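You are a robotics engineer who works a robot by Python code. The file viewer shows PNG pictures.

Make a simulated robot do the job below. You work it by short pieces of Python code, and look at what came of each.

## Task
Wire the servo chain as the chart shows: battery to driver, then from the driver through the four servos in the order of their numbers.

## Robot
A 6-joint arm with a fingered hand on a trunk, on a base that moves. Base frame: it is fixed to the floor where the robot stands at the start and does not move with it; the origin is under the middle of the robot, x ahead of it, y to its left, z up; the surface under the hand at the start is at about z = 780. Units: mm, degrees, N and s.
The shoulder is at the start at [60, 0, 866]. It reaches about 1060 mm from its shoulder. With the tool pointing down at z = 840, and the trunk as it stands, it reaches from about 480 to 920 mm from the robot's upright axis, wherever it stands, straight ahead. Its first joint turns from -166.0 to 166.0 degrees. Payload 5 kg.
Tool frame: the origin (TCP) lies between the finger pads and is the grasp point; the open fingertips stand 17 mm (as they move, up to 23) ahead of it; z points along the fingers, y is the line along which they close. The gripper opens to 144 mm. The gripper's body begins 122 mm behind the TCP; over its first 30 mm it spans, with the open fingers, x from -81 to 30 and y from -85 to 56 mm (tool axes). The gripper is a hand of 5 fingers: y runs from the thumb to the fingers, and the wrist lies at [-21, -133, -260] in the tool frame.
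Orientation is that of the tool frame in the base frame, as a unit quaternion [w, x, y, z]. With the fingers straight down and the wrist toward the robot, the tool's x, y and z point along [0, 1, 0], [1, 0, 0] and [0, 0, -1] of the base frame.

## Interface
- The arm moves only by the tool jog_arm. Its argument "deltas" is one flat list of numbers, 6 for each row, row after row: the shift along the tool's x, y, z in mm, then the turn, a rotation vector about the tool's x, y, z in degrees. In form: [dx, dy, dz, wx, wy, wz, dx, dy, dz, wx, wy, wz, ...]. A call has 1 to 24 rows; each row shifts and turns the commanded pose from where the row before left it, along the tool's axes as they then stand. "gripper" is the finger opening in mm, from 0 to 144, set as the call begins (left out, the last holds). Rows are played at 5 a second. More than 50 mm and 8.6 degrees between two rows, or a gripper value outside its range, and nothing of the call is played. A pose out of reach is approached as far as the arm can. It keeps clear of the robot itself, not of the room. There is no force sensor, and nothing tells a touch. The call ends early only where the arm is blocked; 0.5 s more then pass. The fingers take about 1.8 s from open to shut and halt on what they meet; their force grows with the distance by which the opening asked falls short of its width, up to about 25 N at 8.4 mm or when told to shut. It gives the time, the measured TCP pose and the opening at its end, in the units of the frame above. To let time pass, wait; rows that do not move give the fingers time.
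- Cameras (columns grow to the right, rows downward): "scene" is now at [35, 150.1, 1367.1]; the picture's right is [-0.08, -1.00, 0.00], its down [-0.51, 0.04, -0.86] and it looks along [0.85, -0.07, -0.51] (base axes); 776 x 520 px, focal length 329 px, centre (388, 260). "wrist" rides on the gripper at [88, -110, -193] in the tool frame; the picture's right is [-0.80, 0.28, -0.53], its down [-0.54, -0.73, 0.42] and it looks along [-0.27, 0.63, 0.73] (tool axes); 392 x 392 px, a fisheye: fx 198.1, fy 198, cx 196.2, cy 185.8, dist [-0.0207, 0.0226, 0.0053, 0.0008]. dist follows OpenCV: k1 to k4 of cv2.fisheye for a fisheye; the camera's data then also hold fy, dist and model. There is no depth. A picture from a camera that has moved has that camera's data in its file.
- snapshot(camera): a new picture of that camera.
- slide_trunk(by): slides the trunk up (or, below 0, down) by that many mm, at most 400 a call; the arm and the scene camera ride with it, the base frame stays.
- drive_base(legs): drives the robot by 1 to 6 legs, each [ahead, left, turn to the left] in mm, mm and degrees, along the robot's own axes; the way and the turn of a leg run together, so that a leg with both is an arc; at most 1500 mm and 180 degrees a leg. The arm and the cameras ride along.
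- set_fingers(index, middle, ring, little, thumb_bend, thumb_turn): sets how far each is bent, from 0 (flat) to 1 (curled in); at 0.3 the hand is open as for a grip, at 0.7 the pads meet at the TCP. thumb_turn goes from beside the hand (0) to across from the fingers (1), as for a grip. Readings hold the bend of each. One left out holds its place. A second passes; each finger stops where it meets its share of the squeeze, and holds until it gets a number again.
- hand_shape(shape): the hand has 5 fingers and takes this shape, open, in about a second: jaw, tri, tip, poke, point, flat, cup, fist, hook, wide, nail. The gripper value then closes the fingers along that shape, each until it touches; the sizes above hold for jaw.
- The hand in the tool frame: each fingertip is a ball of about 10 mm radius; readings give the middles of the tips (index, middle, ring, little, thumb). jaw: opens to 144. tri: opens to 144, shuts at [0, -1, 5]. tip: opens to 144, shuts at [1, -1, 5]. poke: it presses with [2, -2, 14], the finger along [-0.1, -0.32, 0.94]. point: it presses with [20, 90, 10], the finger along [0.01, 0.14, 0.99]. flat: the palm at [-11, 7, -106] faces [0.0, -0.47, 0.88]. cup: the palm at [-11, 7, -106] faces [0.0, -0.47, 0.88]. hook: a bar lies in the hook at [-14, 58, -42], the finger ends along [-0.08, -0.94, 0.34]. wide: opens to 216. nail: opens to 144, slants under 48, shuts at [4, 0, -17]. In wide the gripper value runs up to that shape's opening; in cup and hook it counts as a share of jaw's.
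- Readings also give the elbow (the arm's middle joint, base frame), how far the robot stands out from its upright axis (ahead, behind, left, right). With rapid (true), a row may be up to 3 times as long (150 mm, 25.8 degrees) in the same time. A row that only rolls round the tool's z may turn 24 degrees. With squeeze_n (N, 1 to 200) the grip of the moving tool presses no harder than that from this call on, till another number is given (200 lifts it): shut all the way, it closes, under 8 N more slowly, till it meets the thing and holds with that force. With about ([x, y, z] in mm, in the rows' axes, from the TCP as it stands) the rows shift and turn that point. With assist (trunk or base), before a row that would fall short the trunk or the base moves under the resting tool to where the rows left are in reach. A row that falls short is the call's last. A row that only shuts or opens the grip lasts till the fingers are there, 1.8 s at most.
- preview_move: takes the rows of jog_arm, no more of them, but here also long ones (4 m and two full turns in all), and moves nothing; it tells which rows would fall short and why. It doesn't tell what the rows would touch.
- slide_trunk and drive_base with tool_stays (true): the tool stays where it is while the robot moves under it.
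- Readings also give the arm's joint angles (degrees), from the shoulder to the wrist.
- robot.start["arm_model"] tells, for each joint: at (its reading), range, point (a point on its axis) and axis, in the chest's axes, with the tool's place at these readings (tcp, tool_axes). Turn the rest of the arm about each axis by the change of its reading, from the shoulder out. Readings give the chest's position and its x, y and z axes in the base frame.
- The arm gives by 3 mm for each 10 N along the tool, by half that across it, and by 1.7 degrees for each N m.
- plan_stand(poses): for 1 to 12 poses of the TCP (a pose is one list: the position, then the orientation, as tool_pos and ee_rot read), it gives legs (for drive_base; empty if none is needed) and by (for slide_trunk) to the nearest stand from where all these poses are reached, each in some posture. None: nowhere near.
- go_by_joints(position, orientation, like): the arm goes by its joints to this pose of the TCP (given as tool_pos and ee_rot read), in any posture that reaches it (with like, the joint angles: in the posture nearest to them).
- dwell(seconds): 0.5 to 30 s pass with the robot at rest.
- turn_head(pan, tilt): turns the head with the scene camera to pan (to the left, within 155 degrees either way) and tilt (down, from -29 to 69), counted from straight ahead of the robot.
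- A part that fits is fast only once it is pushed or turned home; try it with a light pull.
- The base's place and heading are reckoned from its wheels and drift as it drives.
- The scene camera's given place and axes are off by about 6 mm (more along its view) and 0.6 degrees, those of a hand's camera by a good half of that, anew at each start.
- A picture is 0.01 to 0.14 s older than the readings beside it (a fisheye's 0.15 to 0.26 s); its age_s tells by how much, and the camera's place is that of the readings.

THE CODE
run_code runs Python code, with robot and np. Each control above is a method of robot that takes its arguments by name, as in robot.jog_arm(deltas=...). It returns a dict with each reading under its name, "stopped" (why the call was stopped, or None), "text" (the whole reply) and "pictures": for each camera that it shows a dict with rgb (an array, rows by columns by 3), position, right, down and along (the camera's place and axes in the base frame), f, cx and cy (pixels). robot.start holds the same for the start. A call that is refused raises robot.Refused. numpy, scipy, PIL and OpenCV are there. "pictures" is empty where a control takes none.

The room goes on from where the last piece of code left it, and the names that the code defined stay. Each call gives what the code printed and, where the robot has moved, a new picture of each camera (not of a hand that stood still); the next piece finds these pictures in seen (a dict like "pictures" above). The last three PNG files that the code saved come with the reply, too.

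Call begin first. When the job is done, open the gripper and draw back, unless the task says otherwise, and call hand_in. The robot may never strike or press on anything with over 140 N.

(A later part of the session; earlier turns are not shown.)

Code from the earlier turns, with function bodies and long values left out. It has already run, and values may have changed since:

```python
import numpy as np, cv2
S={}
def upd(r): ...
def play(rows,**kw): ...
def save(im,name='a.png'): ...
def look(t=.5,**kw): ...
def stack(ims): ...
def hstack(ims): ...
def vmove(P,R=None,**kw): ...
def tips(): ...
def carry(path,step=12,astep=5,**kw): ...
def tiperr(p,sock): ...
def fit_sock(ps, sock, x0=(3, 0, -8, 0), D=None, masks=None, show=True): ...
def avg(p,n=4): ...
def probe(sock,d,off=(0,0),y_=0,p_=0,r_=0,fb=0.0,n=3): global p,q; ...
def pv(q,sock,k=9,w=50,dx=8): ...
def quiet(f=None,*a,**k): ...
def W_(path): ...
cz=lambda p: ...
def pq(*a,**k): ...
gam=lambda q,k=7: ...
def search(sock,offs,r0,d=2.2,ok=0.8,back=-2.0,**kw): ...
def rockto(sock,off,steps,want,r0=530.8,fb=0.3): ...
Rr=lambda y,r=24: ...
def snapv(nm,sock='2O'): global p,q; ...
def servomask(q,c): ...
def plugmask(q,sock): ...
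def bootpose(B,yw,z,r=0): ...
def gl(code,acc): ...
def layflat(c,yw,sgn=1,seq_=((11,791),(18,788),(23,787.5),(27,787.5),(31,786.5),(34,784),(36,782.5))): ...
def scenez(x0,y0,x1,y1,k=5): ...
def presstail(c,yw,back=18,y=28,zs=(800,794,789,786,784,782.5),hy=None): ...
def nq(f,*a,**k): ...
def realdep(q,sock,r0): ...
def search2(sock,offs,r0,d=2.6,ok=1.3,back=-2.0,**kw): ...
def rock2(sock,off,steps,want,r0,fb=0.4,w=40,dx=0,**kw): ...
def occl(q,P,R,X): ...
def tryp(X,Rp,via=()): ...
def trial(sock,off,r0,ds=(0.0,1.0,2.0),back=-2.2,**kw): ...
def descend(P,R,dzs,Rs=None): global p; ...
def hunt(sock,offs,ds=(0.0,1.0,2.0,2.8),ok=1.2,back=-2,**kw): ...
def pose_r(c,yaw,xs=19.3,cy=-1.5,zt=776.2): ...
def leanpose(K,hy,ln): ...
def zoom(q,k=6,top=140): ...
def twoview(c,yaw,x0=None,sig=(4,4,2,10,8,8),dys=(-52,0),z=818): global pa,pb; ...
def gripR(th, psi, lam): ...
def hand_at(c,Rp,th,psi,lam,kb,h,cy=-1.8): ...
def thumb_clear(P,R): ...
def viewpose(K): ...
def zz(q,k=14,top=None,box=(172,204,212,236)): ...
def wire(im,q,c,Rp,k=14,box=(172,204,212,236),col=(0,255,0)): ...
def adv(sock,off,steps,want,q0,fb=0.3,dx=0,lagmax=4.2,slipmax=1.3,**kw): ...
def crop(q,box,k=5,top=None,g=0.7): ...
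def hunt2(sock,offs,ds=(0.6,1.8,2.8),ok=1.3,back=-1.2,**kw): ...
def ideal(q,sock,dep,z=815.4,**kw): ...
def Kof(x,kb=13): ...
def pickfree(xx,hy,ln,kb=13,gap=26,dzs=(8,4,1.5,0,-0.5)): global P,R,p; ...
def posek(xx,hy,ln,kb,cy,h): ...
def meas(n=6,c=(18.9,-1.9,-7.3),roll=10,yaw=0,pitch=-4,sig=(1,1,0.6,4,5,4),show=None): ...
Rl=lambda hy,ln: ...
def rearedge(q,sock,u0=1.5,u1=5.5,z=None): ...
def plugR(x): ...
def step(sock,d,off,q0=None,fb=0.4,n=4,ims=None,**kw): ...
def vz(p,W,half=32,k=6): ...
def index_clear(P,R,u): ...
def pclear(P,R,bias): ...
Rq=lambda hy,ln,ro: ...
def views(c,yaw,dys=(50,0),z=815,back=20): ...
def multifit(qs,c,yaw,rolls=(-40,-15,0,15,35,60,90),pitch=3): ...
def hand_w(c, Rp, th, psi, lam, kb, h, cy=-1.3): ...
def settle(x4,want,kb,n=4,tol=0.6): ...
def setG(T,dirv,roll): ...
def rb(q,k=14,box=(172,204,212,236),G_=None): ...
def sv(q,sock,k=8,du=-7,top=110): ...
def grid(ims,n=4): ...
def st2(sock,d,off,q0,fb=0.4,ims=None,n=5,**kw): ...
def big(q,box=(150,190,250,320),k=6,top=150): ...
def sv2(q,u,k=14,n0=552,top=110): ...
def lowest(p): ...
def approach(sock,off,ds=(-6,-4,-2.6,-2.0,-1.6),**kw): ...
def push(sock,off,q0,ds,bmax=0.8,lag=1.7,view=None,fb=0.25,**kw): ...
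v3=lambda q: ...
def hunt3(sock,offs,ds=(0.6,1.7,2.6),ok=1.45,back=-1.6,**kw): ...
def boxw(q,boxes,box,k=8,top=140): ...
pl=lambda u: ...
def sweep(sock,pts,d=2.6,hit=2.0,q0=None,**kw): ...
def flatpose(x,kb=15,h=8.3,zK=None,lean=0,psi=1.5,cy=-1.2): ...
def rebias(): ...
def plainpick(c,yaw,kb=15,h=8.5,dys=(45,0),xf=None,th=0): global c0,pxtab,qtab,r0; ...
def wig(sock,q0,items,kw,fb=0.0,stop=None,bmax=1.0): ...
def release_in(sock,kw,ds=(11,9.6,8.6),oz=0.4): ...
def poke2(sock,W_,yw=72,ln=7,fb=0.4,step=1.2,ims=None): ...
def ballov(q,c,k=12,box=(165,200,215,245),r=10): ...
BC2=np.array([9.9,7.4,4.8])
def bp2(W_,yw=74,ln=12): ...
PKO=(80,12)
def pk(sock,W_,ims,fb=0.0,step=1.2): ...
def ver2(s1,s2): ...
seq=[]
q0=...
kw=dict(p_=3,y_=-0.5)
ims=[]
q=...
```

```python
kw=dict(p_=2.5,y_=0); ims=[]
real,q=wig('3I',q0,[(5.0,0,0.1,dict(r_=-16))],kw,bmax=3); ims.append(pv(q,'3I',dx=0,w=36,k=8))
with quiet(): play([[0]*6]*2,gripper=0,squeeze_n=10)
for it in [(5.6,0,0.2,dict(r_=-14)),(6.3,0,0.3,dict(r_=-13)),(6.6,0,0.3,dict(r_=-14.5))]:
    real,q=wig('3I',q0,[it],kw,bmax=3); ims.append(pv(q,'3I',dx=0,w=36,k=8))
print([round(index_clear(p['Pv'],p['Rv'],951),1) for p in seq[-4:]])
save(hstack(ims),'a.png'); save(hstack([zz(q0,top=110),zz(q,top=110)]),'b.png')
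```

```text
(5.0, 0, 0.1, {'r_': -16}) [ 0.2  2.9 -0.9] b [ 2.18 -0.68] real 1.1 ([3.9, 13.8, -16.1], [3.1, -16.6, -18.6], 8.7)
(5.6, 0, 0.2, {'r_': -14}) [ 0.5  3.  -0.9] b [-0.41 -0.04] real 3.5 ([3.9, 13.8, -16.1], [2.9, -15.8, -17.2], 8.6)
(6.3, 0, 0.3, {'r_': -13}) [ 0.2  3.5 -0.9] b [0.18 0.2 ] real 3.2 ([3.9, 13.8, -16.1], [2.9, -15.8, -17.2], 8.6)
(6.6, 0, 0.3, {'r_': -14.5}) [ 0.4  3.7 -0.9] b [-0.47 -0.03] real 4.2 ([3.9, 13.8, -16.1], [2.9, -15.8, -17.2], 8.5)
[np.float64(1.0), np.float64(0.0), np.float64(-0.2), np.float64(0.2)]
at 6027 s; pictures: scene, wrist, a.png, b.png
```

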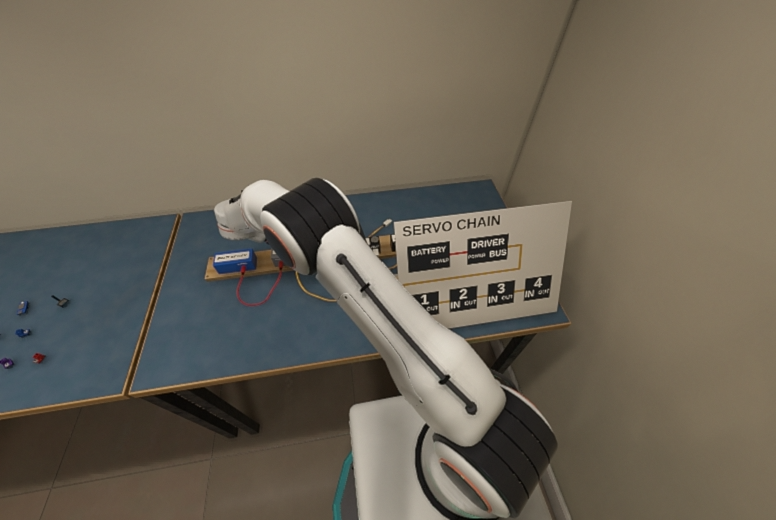

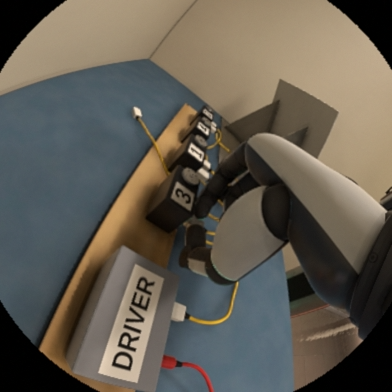

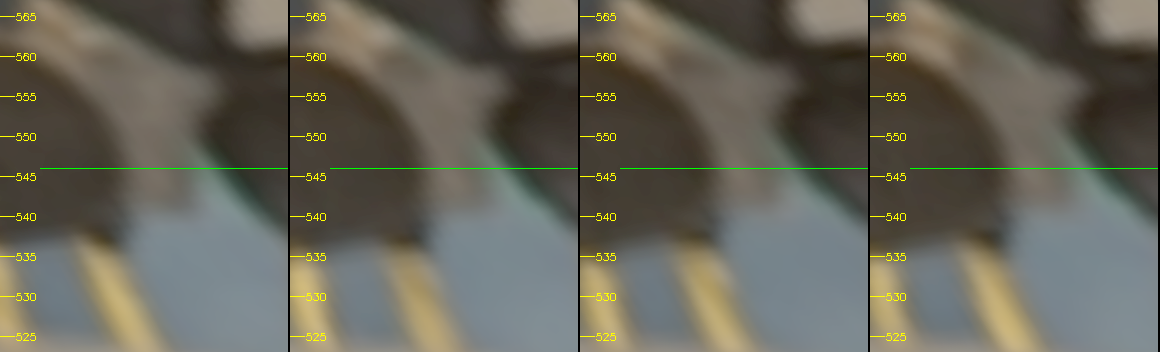

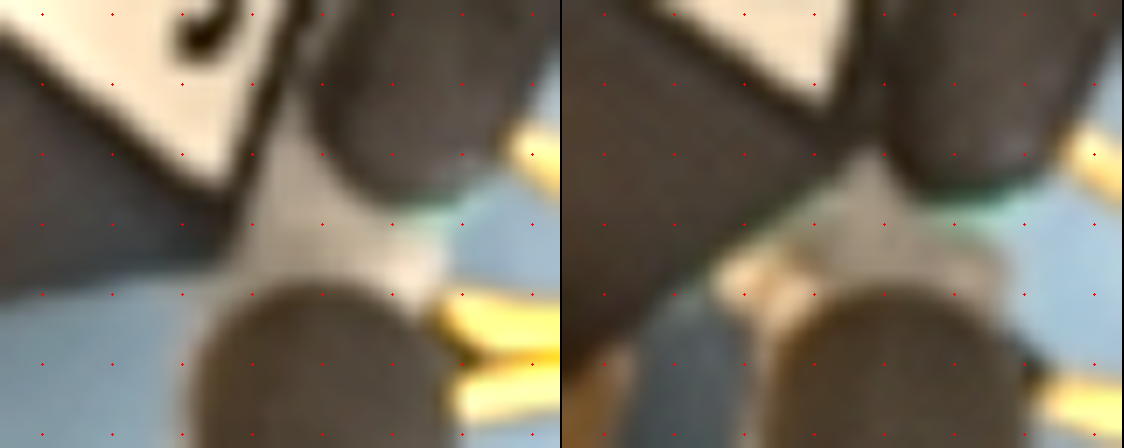

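```python
kw=dict(p_=2,y_=0); ims=[]
with quiet(): play([[0]*6]*2,gripper=0,squeeze_n=17)
for it in [(7.4,-0.2,0.4,dict(r_=-13.5)),(8.2,-0.2,0.4,dict(r_=-15))]:
    real,q=wig('3I',q0,[it],kw,bmax=4); ims.append(pv(q,'3I',dx=0,w=36,k=7))
with quiet(): play([[0]*6]*2,gripper=0,squeeze_n=21)
for it in [(9,-0.2,0.5,dict(r_=-13.5,p_=1.5)),(9.8,-0.3,0.6,dict(r_=-15,p_=2.5)),(10.5,-0.3,0.7,dict(r_=-13.5,p_=1.5))]:
    real,q=wig('3I',q0,[it],kw,bmax=4); ims.append(pv(q,'3I',dx=0,w=36,k=7))
    if S['r']['finger_gap']<5.5: break
print([round(index_clear(p['Pv'],p['Rv'],951),1) for p in seq[-5:]])
save(hstack(ims),'a.png'); save(hstack([zz(q0,top=110),zz(q,top=110)]),'b.png')
```

```text
(7.4, -0.2, 0.4, {'r_': -13.5}) [-0.2  4.  -0.7] b [ 2.51 -0.84] real 1.9 ([4.0, 13.7, -15.8], [2.9, -15.8, -17.2], 7.3)
(8.2, -0.2, 0.4, {'r_': -15}) [ 0.1  4.3 -0.7] b [ 2.65 -0.82] real 2.1 ([4.0, 13.7, -15.8], [2.3, -15.9, -17.7], 7.2)
(9, -0.2, 0.5, {'r_': -13.5, 'p_': 1.5}) [-0.2  4.4 -0.4] b [ 2.47 -0.47] real 2.2 ([3.9, 14.7, -15.7], [2.7, -16.4, -17.8], 6.1)
(9.8, -0.3, 0.6, {'r_': -15, 'p_': 2.5}) [-0.2  4.7 -0.7] b [ 2.85 -0.65] real 2.2 ([3.9, 14.7, -15.7], [2.7, -16.4, -17.8], 5.8)
(10.5, -0.3, 0.7, {'r_': -13.5, 'p_': 1.5}) [-0.3  5.3 -0.2] b [ 2.16 -0.5 ] real 3.3 ([3.9, 14.7, -15.7], [3.3, -15.0, -18.2], 6.0)
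[np.float64(0.1), np.float64(0.6), np.float64(0.4), np.float64(0.9), np.float64(0.5)]
at 6034 s; pictures: scene, wrist, a.png, b.png
```

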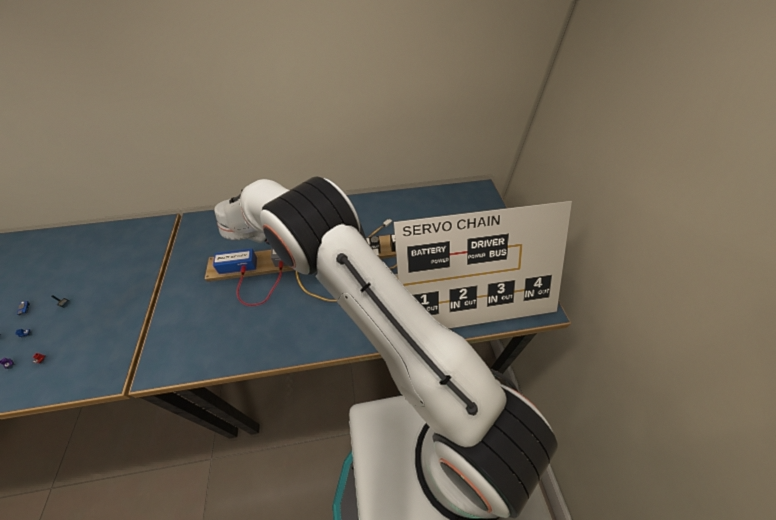

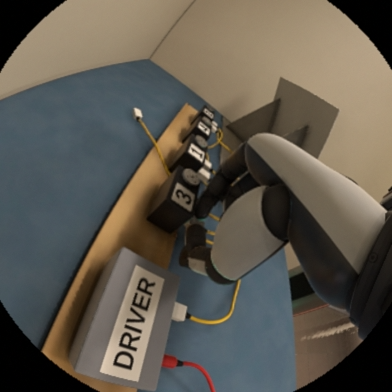

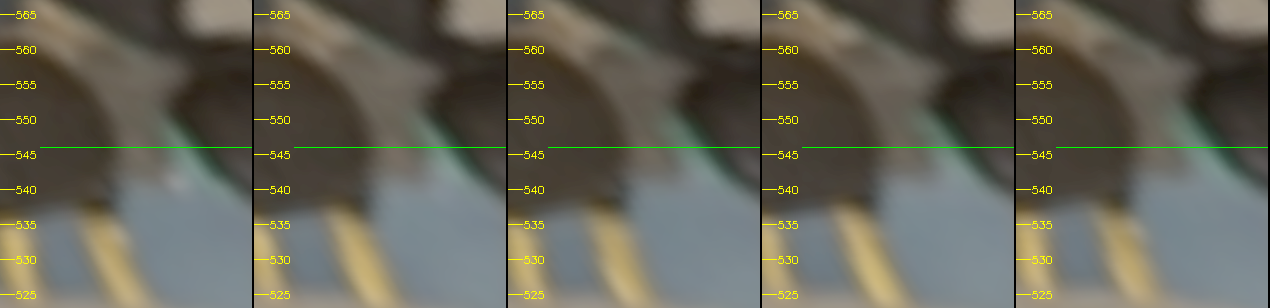

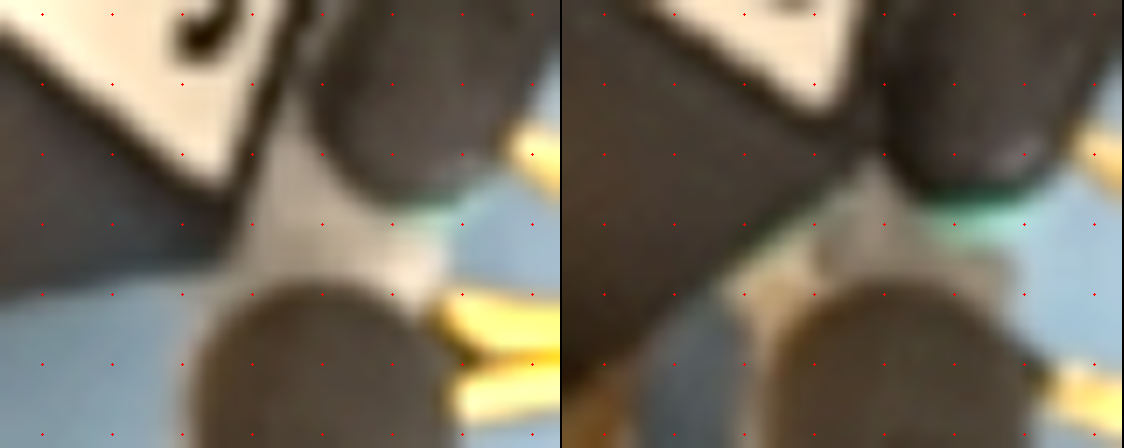

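```python
ims=[]
for it in [(11.2,-0.3,0.9,dict(r_=-15,p_=2.5)),(11.8,-0.3,0.9,dict(r_=-13,p_=1.2,y_=1)),(12.3,-0.3,1.0,dict(r_=-14.5,p_=2.5,y_=-0.5)),(12.8,-0.3,1.0,dict(r_=-12.5,p_=1.5,y_=0.5)),(13.2,-0.3,1.0,dict(r_=-14,p_=2))]:
    real,q=wig('3I',q0,[it],kw,bmax=4); ims.append(pv(q,'3I',dx=0,w=36,k=7))
    if S['r']['finger_gap']<5.0: break
print([round(index_clear(p['Pv'],p['Rv'],951),1) for p in seq[-5:]])
save(hstack(ims),'a.png'); save(hstack([zz(q0,top=110),zz(q,top=110)]),'b.png')
```

```text
(11.2, -0.3, 0.9, {'r_': -15, 'p_': 2.5}) [-0.2  5.5 -0.9] b [ 2.05 -0.11] real 3.5 ([3.9, 14.7, -15.7], [3.3, -15.0, -18.2], 5.9)
(11.8, -0.3, 0.9, {'r_': -13, 'p_': 1.2, 'y_': 1}) [-0.6  5.8 -0.3] b [ 2.05 -0.48] real 4.0 ([3.9, 14.7, -15.7], [3.3, -15.0, -18.2], 6.6)
(12.3, -0.3, 1.0, {'r_': -14.5, 'p_': 2.5, 'y_': -0.5}) [-0.1  6.  -0.9] b [ 1.96 -0.15] real 4.1 ([3.9, 14.7, -15.7], [2.6, -15.0, -17.6], 6.4)
(12.8, -0.3, 1.0, {'r_': -12.5, 'p_': 1.5, 'y_': 0.5}) [-0.5  6.7  0.1] b [ 1.22 -0.11] real 5.5 ([3.9, 14.7, -15.7], [2.9, -14.6, -17.9], 5.9)
(13.2, -0.3, 1.0, {'r_': -14, 'p_': 2}) [-0.4  6.9 -0.1] b [ 1.52 -0.2 ] real 5.5 ([3.9, 14.7, -15.7], [2.9, -14.6, -17.9], 5.9)
[np.float64(0.7), np.float64(0.0), np.float64(0.5), np.float64(0.3), np.float64(0.8)]
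at 6040 s; pictures: scene, wrist, a.png, b.png
```

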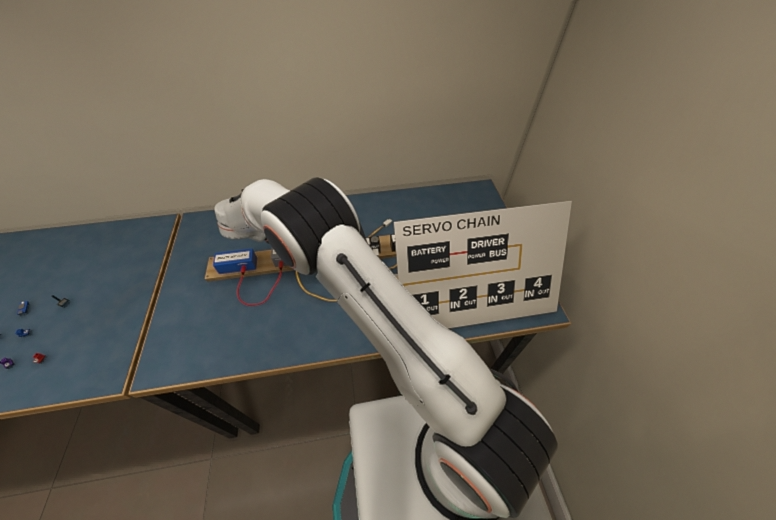

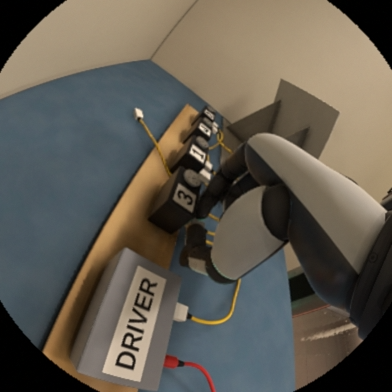

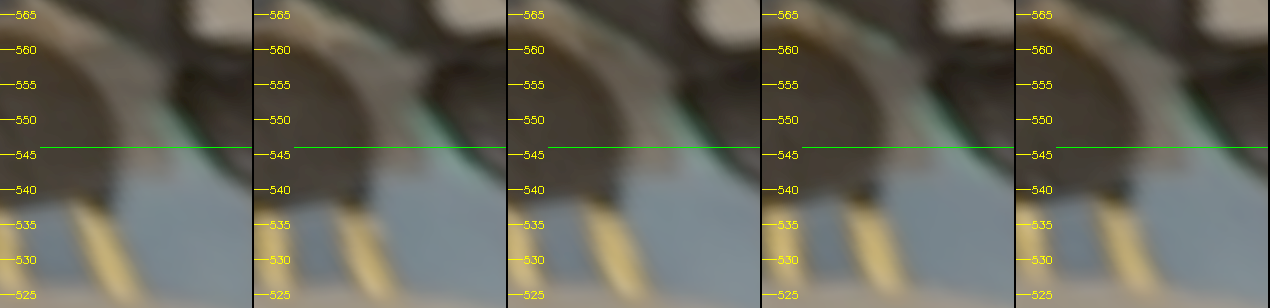

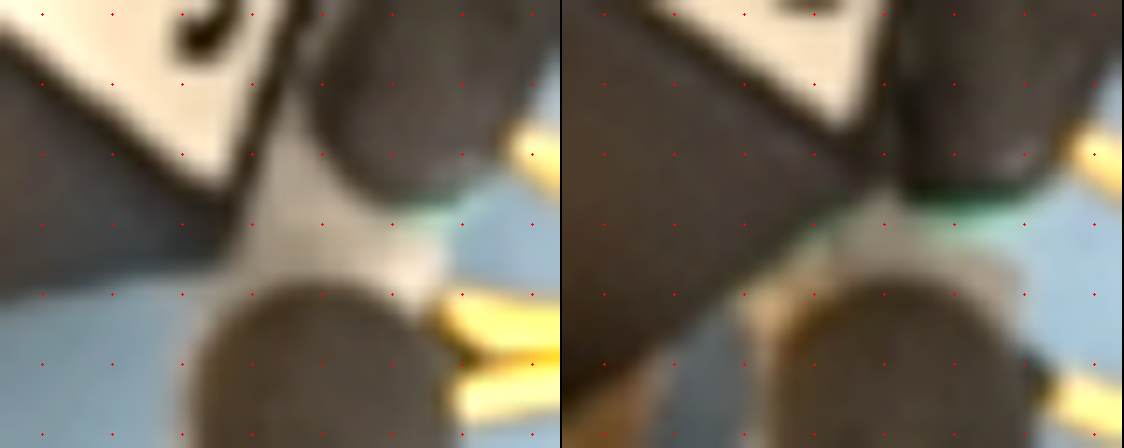

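```python
ims=[]
for it in [(13.6,-0.3,1.2,dict(r_=-11.5,p_=2)),(13.9,-0.3,1.0,dict(r_=-13.5,p_=1,y_=1)),(14.2,-0.3,1.3,dict(r_=-11.5,p_=2.5,y_=-0.5)),(14.4,-0.3,1.0,dict(r_=-13,p_=1.2,y_=0.5)),(14.6,-0.3,1.2,dict(r_=-11.5,p_=2))]:
    real,q=wig('3I',q0,[it],kw,bmax=4); ims.append(pv(q,'3I',dx=0,w=36,k=7))
    if S['r']['finger_gap']<4.8 or it[0]-tiperr(seq[-1],'3I')[1]>7.3: break
print([round(index_clear(p['Pv'],p['Rv'],951),1) for p in seq[-5:]])
save(hstack(ims),'a.png'); save(hstack([zz(q0,top=110),zz(q,top=110)]),'b.png')
```

```text
(13.6, -0.3, 1.2, {'r_': -11.5, 'p_': 2}) [-0.4  7.4  0.3] b [ 1.21 -0.19] real 6.3 ([4.2, 12.6, -16.0], [2.9, -14.6, -17.9], 5.9)
(13.9, -0.3, 1.0, {'r_': -13.5, 'p_': 1, 'y_': 1}) [-0.8  7.8  1.1] b [ 1.71 -0.15] real 6.1 ([4.2, 12.6, -16.0], [2.9, -14.6, -17.9], 5.9)
(14.2, -0.3, 1.3, {'r_': -11.5, 'p_': 2.5, 'y_': -0.5}) [-0.6  8.5  1.2] b [ 1.08 -0.03] real 7.4 ([4.2, 12.6, -16.0], [3.9, -15.3, -16.9], 6.0)
(14.4, -0.3, 1.0, {'r_': -13, 'p_': 1.2, 'y_': 0.5}) [-0.7  9.1  0.5] b [ 1.16 -0.03] real 7.9 ([4.2, 12.6, -16.0], [3.9, -15.3, -16.9], 6.5)
(14.6, -0.3, 1.2, {'r_': -11.5, 'p_': 2}) [-0.7  9.4  0.5] b [1.04 0.01] real 8.3 ([4.2, 12.6, -16.0], [3.9, -15.3, -16.9], 6.5)
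[np.float64(0.4), np.float64(1.6), np.float64(1.4), np.float64(0.7), np.float64(0.6)]
at 6046 s; pictures: scene, wrist, a.png, b.png
```

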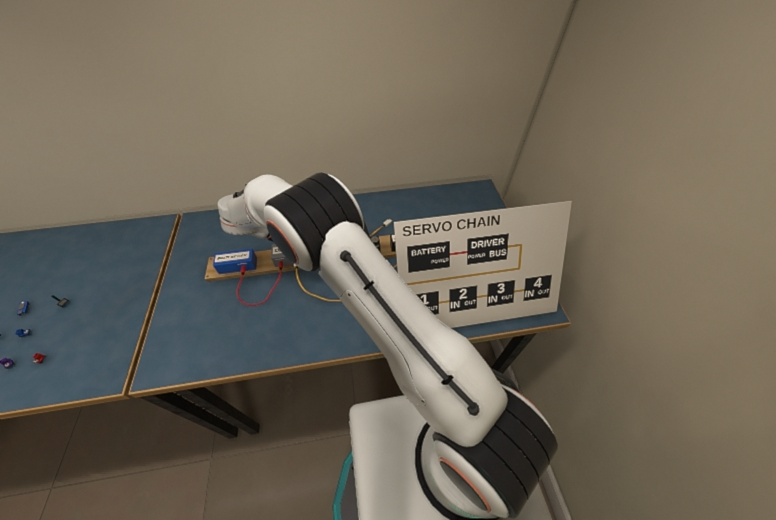

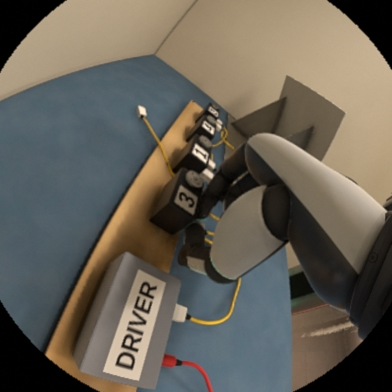

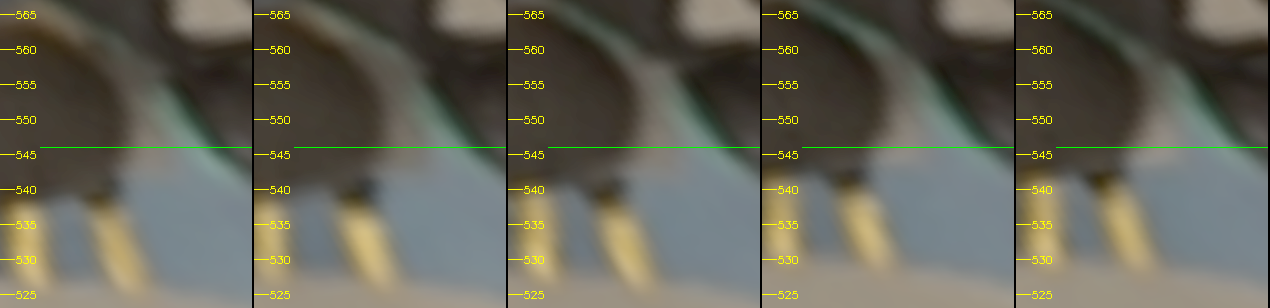

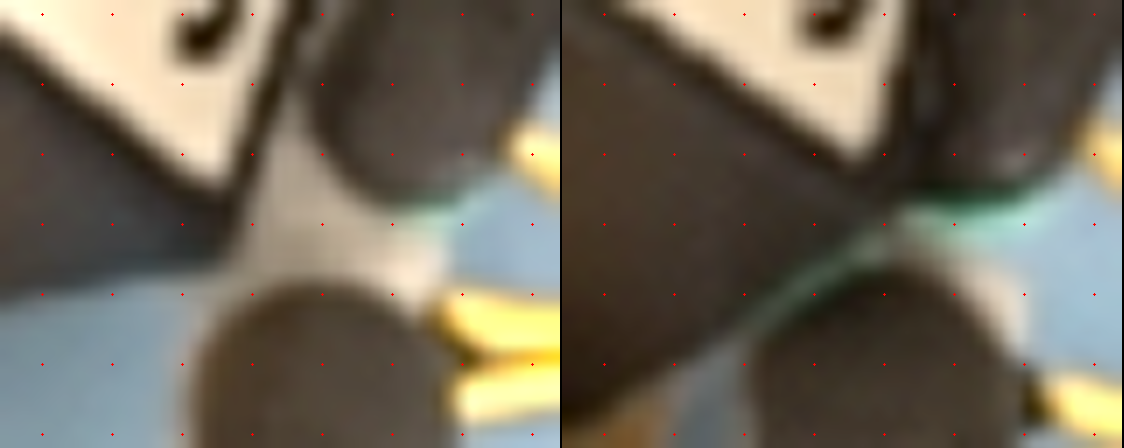

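```python
for it in [(14.9,0.3,1.0,dict(r_=-13,p_=1.5)),(15.0,0.4,1.0,dict(r_=-11.5,p_=2))]:
    real,q=wig('3I',q0,[it],kw,bmax=4)
save(pv(q,'3I',dx=8,w=50,k=7),'b.png')
dh=tiperr(seq[-1],'3I')[1]
P0,R0=release_in('3I',dict(p_=2,r_=-12),ds=(dh+3.4,dh+1.8,dh+0.7),oz=0.6)
```

```text
(14.9, 0.3, 1.0, {'r_': -13, 'p_': 1.5}) [-0.4  9.7  0.9] b [ 1.07 -0.06] real 8.7 ([4.2, 12.6, -16.0], [3.9, -15.3, -16.9], 6.5)
(15.0, 0.4, 1.0, {'r_': -11.5, 'p_': 2}) [-0.4 10.9  0.9] b [0.9  0.21] real 9.9 ([5.4, 12.9, -15.2], [3.9, -15.3, -16.9], 6.3)
[-0.45 10.5   1.34]
([3.5, 20.6, -16.2], [2.9, -21.4, -17.2], 20.7) [-2.9 -1.8  1.2]
3 [-0.6 -2.3 -0.8] 6
6 [ 0.6 -1.1 -1.1] 6
10 [ 0.3 -2.1 -0.5] 6
16 [ 0.2 -1.4 -0.4] 6
at 6063 s; pictures: scene, wrist, b.png, a.png
```

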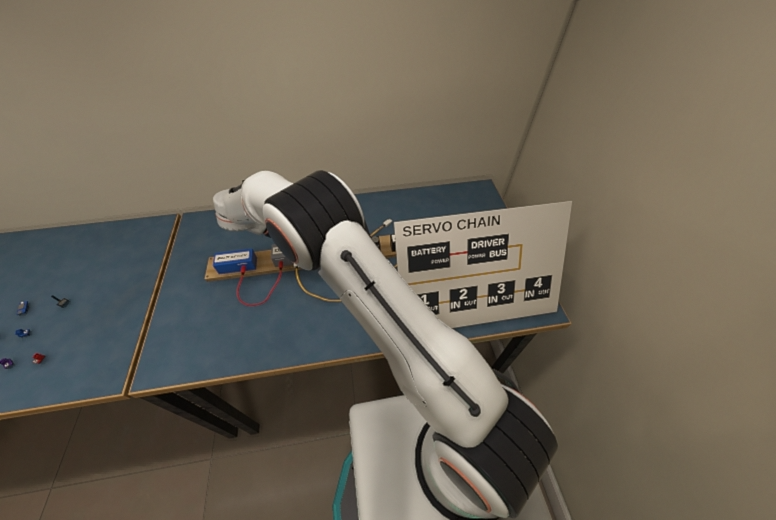

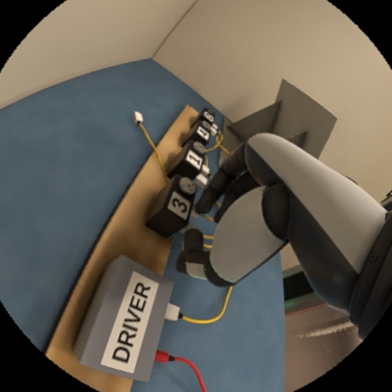

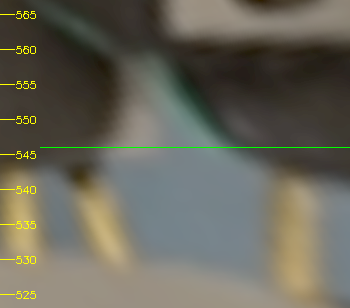

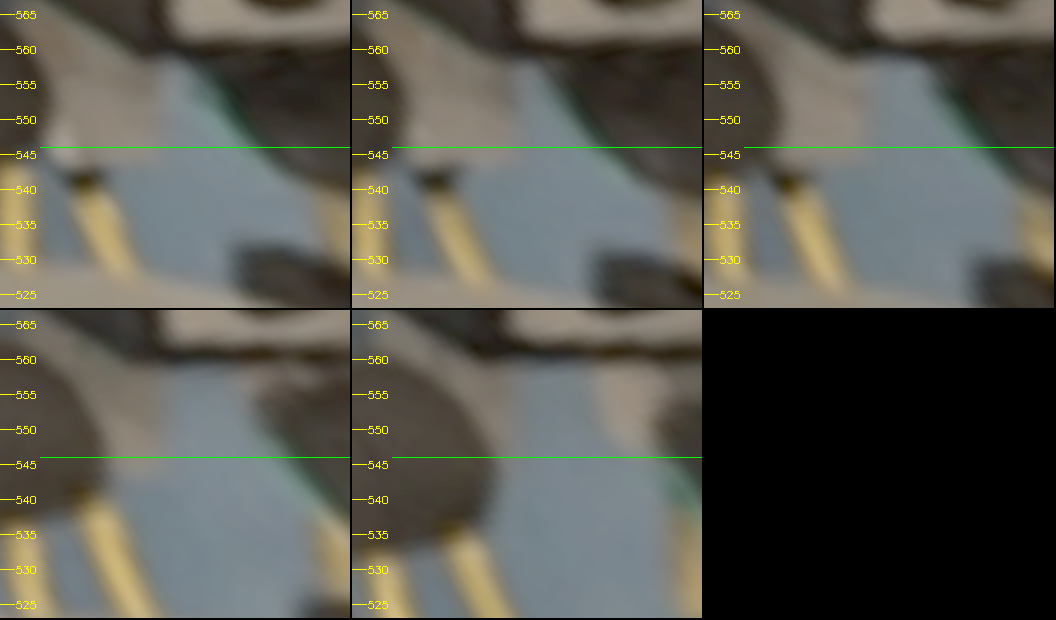

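```python
with quiet():
    vmove(P0+[-3,0,34],R0,step=6); vmove(np.array([960,570,885.]),Rl(95,0),step=12,astep=5); play([[0]*6],gripper=23,squeeze_n=200); rebias()
ps3=ver2('3I','3O'); im3=hstack([pv(p_,'3I',dx=15,w=66,k=5) for p_ in ps3])
ps1=ver2('1I','1O'); im1=hstack([pv(p_,'1I',dx=15,w=66,k=5) for p_ in ps1])
save(stack([im3,im1]),'b.png')
```

```text
3I depth 2.99 yaw 2.2 pitch -8.3 roll 1.3 off -0.10 0.78
3O depth 5.54 yaw 9.2 pitch -1.3 roll 3.8 off -0.16 1.21
1I depth 6.81 yaw 0.2 pitch -0.1 roll 0.5 off -0.32 0.50
1O depth 6.47 yaw 0.5 pitch -4.3 roll 2.1 off -0.32 0.51
at 6078 s; pictures: scene, wrist, f.png, a.png, b.png
```

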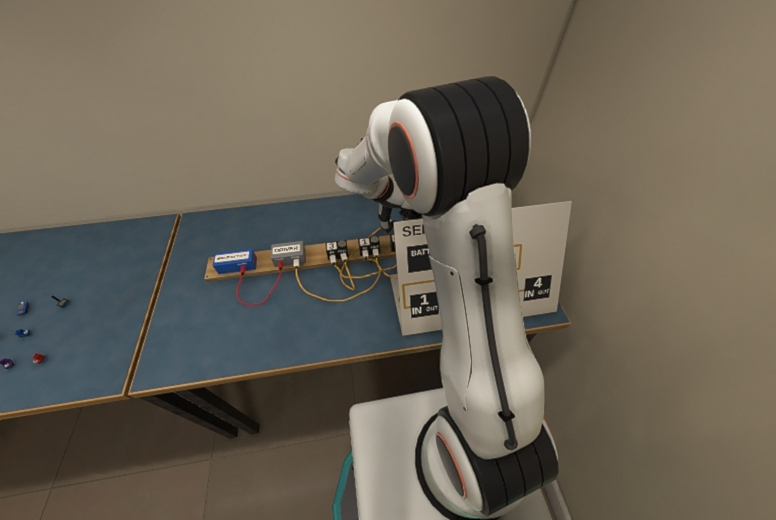

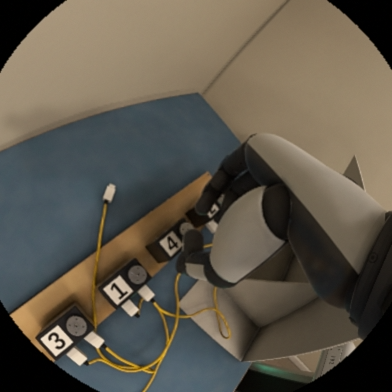

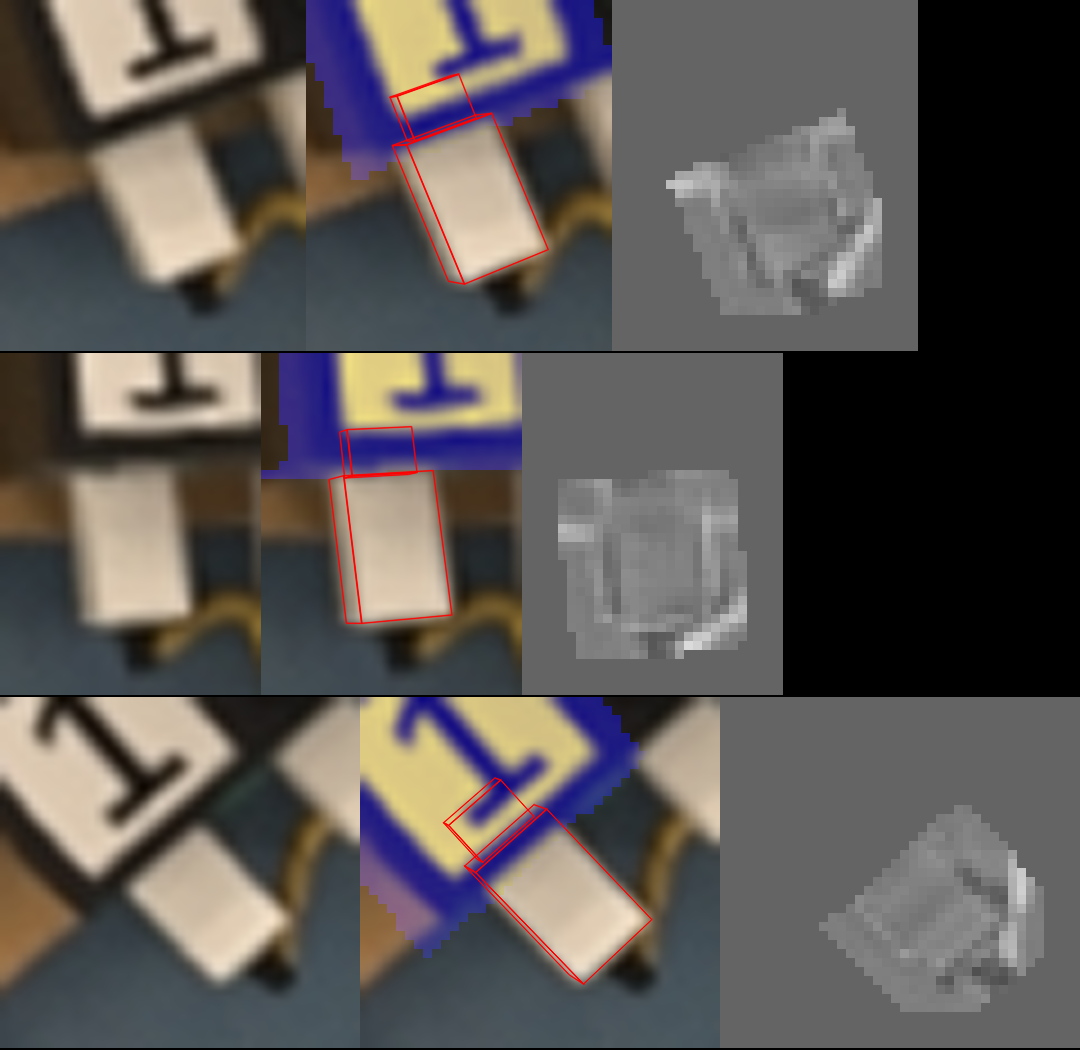

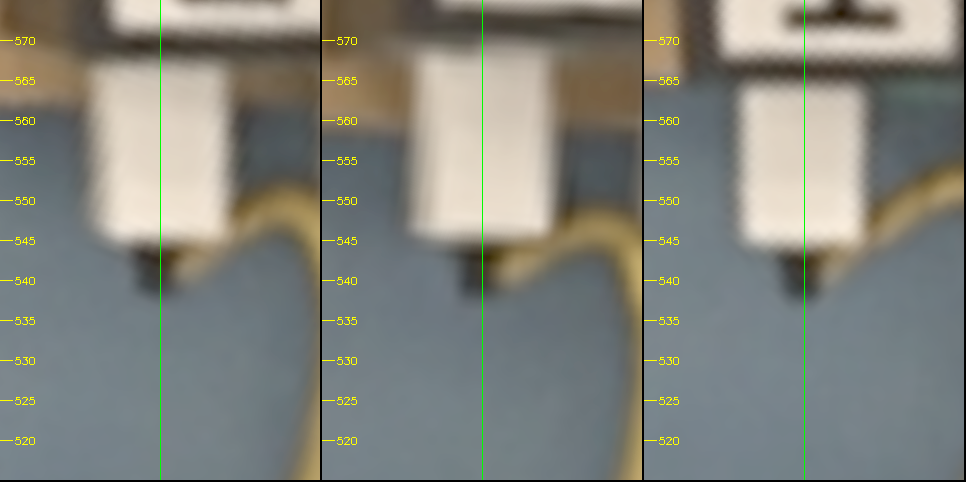

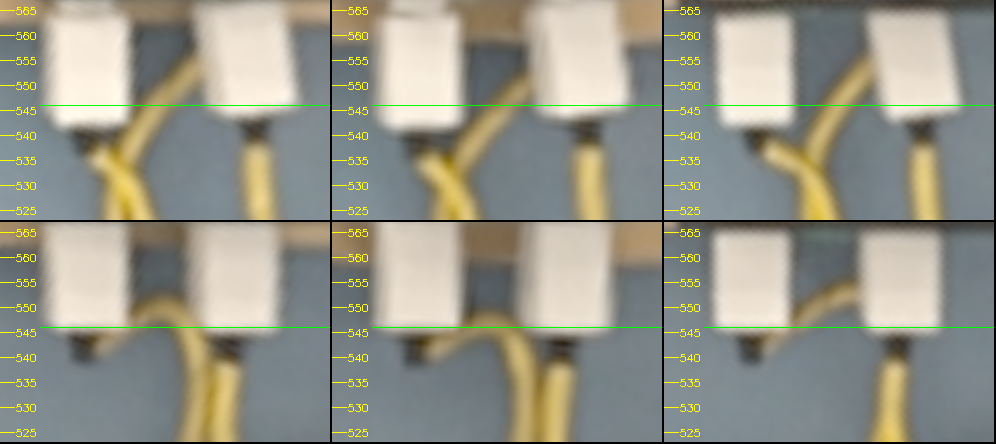

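```python
def fixfinger():
    with quiet(): play([[0]*6],squeeze_n=200)
    upd(robot.hand_shape(shape='poke')); upd(robot.set_fingers(index=0.71))
with quiet(): ok=carry([(np.array([1040,580,895.]),Rl(95,0)),(np.array([960,545,890.]),Rl(85,8))],step=25)
fixfinger()
with quiet(): vmove(*bp2((940,518,850),*PKO),step=12,astep=4); rebias()
ims=[]
for u_,n_,z in ((940,518,828),(940,518,813),(946,520,811),(950.5,523,811),(951.3,525.5,811),(951.5,527.5,811.2)):
    e=pk('3I',(u_,n_,z),ims,fb=0.6 if n_<525 else 0.2,step=4 if n_<519 else 1.5)
save(grid(ims,3),'a.png'); save(ballov(avg(look(),3),BC2),'b.png')
```

```text
[940 518 828] err [0.8 0.2 0.9] f [9.4, 7.4, 3.8] 7
[940 518 813] err [-0.1 -0.3  0.9] f [9.4, 7.4, 3.8] 7
[946 520 811] err [-0.3 -0.2  0.2] f [9.4, 7.4, 3.8] 7
[950.5 523.  811. ] err [-0.7 -0.6  0.2] f [9.4, 7.4, 3.8] 7
[951.3 525.5 811. ] err [-1.1 -0.6 -0.1] f [8.4, 6.1, 4.4] 7
[951.5 527.5 811.2] err [-0.5 -2.2 -0.8] f [8.9, 3.2, 4.0] 7
at 6098 s; pictures: scene, wrist, a.png, b.png
```

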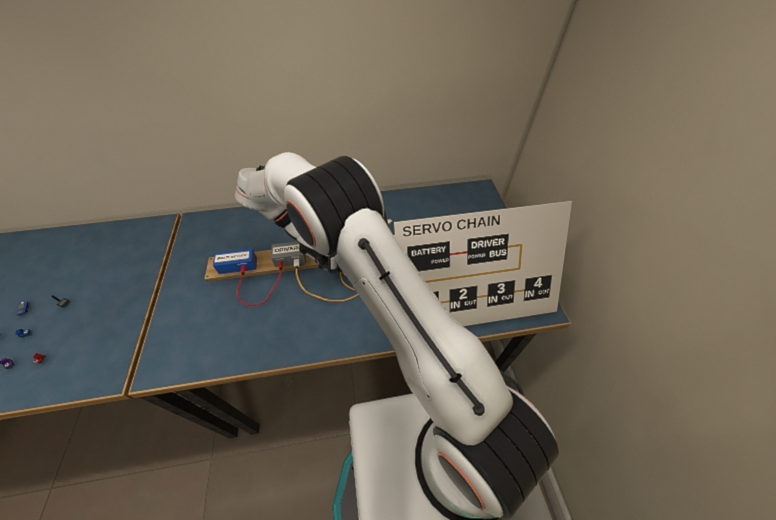

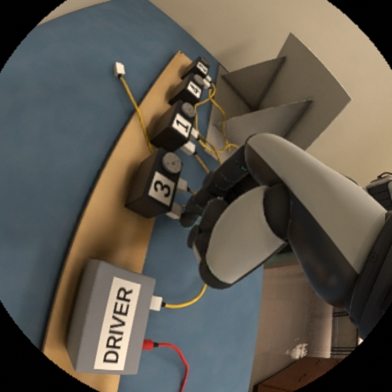

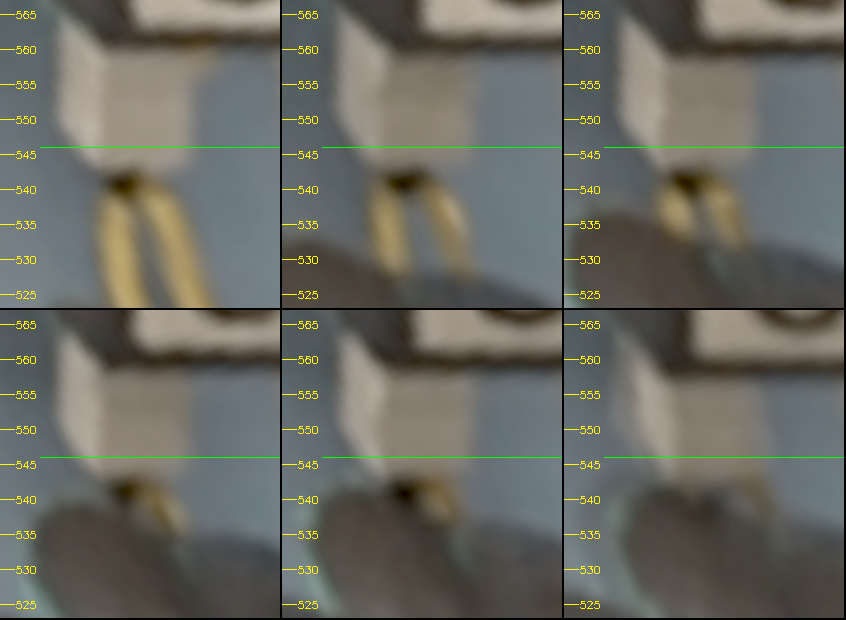

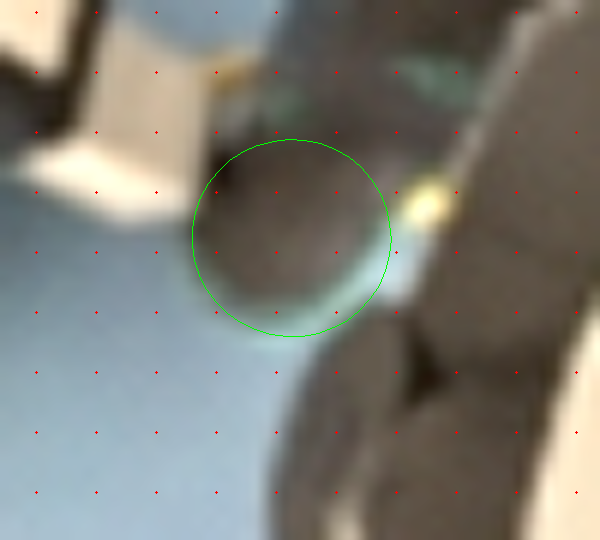

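```python
ims=[]
for u_,n_,z in ((951.8,524.5,811.5),(952.2,524.5,813.6),(952.2,527,813.8),(952.2,529,814.2),(952,531,814.8),(951.8,533,815.6)):
    e=pk('3I',(u_,n_,z),ims,step=1.2)
    if e[1]<-6: break
save(grid(ims,3),'a.png'); save(ballov(avg(look(),3),BC2),'b.png')
```

```text
[951.8 524.5 811.5] err [-0.1 -0.2  0.1] f [8.8, 6.0, 3.8] 7
[952.2 524.5 813.6] err [-0.6  0.3  0.2] f [8.8, 6.0, 3.8] 7
[952.2 527.  813.8] err [-0.4 -0.3 -0.5] f [7.2, 1.5, 1.2] 7
[952.2 529.  814.2] err [-0.4 -0.1  0.3] f [8.5, 5.5, 3.6] 7
[952.  531.  814.8] err [-0.4 -0.5 -0.2] f [8.4, 6.1, 4.2] 7
[951.8 533.  815.6] err [-0.5 -0.7  0.6] f [7.0, 9.9, 3.9] 7
at 6107 s; pictures: scene, wrist, a.png, b.png
```

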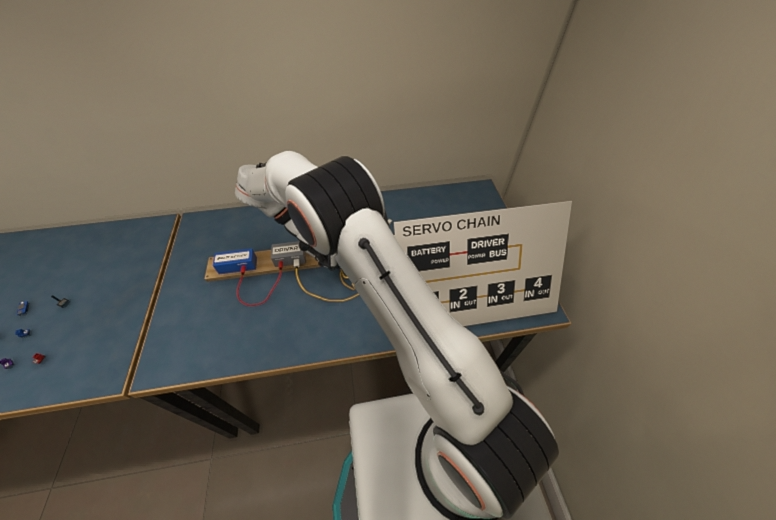

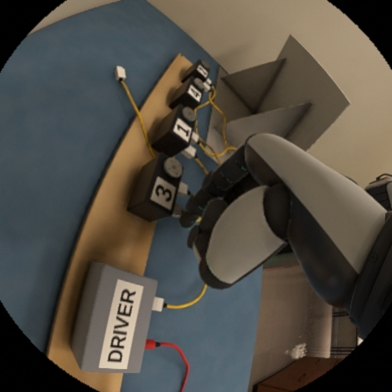

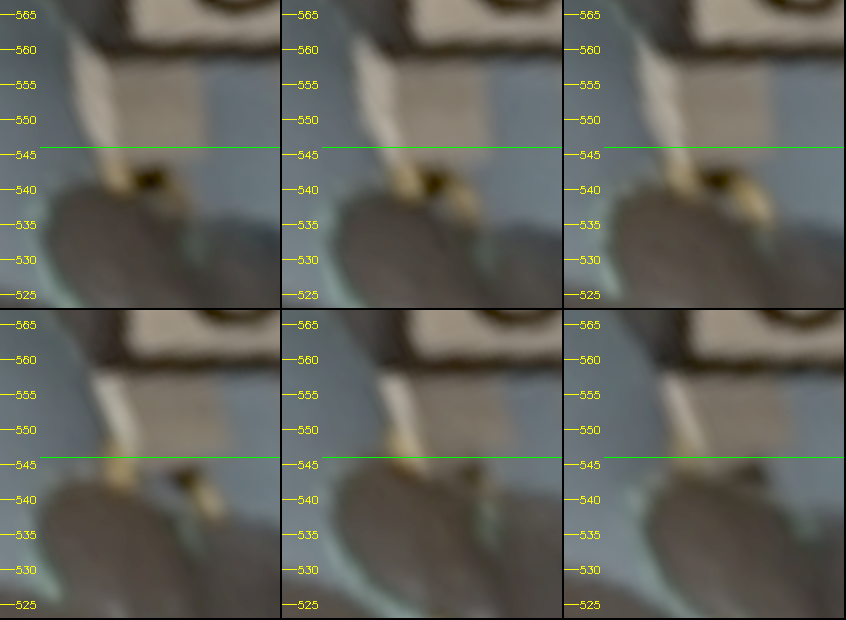

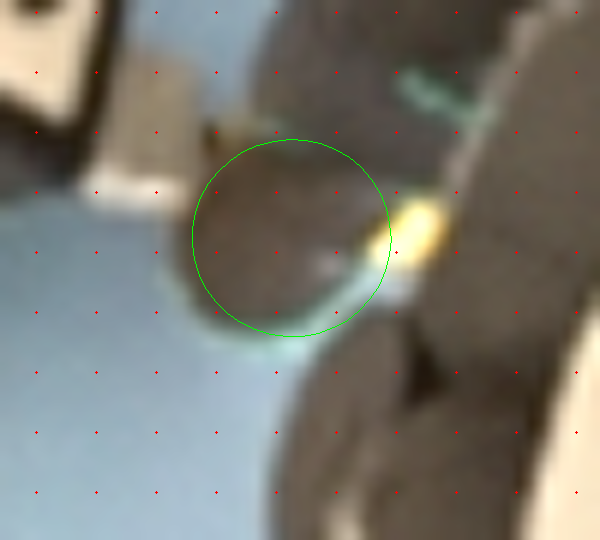

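```python
ims=[]
with quiet(): vmove(*bp2((951,522,815),*PKO),step=12)
for u_,n_,z in ((959.5,522,815),(959.5,526.5,814.6),(959.3,529.5,814.6),(958.3,531.3,814.8),(956.8,532.5,815.2),(955.5,533.5,815.6)):
    e=pk('3I',(u_,n_,z),ims,step=3 if n_<527 else 1.2)
    if e[1]<-6: break
save(grid(ims,3),'a.png')
```

```text
[959.5 522.  815. ] err [-0.4 -0.6 -0.4] f [7.4, 7.0, 3.6] 7
[959.5 526.5 814.6] err [ 0.3 -0.7 -0. ] f [7.4, 7.0, 3.6] 7
[959.3 529.5 814.6] err [-0.1 -0.3 -0. ] f [7.8, 7.1, 4.2] 7
[958.3 531.3 814.8] err [ 0.2  0.2 -0.3] f [7.8, 7.1, 4.2] 7
[956.8 532.5 815.2] err [ 0.6 -0.7 -0.7] f [7.8, 7.1, 4.2] 7
[955.5 533.5 815.6] err [ 0.4 -0.6 -0.1] f [9.1, 5.8, 4.1] 7
at 6117 s; pictures: scene, wrist, a.png
```

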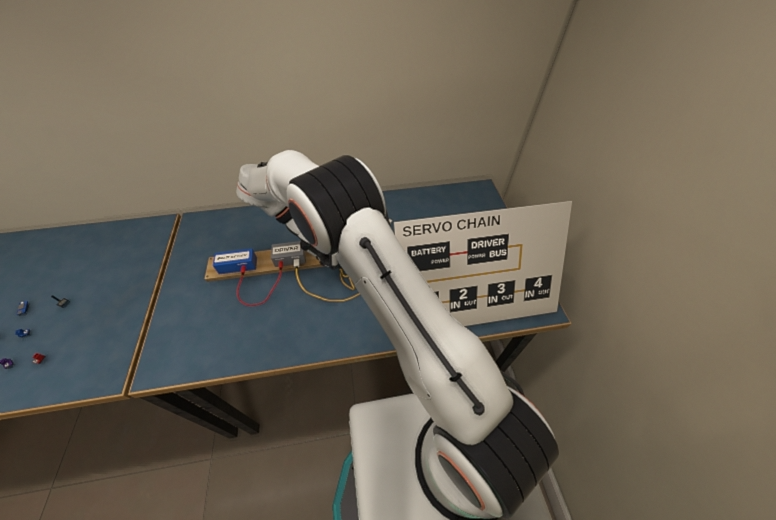

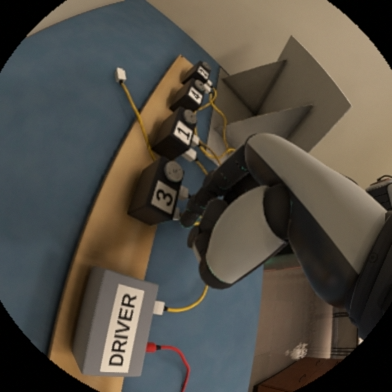

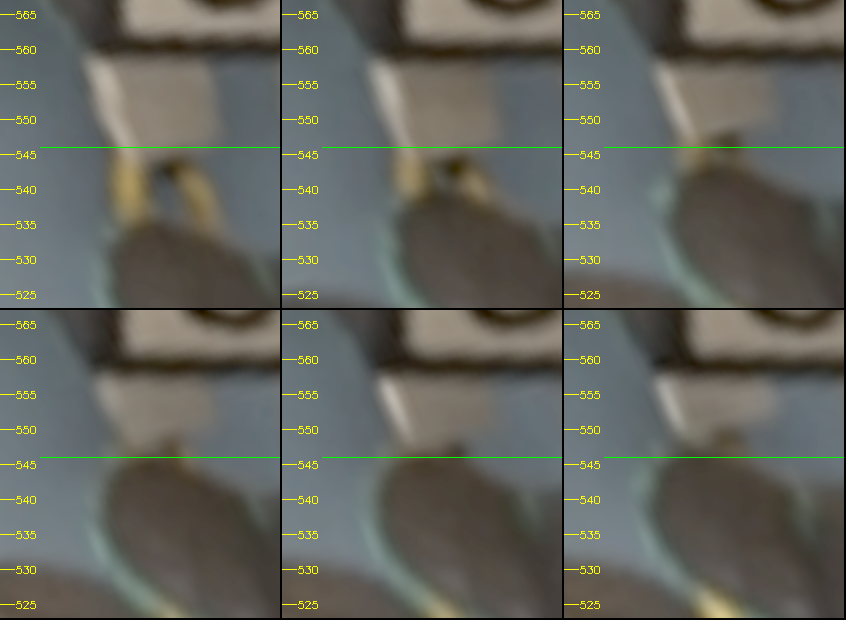

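```python
ims=[]
for u_,n_,z in ((955.5,529,817),(955,522,817),(945,517,812)):
    e=pk('3I',(u_,n_,z),ims,step=2.5)
qa=avg(look(),4)
with quiet(): vmove(*bp2((945,512,838),115,-5),step=8,astep=5)
qb=avg(rebias(),4)
for x0 in ((3,6,-20,0),(4,6,-10,0)): r_=fit_sock([qa,qb],'3I',x0=x0,masks=[PM2,PM2]) if 'PM2' in globals() else fit_sock([qa,qb],'3I',x0=x0)
save(hstack(ims+[pv(qb,'3I',dx=0,w=40,k=7)]),'a.png')
```

```text
[955.5 529.  817. ] err [ 0.1 -0.4 -0.6] f [9.1, 5.8, 4.1] 7
[955 522 817] err [ 0.  -0.1  0.3] f [9.1, 5.8, 4.1] 7
[945 517 812] err [-0.1 -0.2 -0.3] f [9.1, 5.8, 4.1] 7
3I depth 1.36 yaw 21.7 pitch -23.2 roll -8.4 off -0.66 -0.00
3I depth 1.37 yaw 21.7 pitch -23.1 roll -8.4 off -0.66 -0.01
at 6125 s; pictures: scene, wrist, f.png, a.png
```

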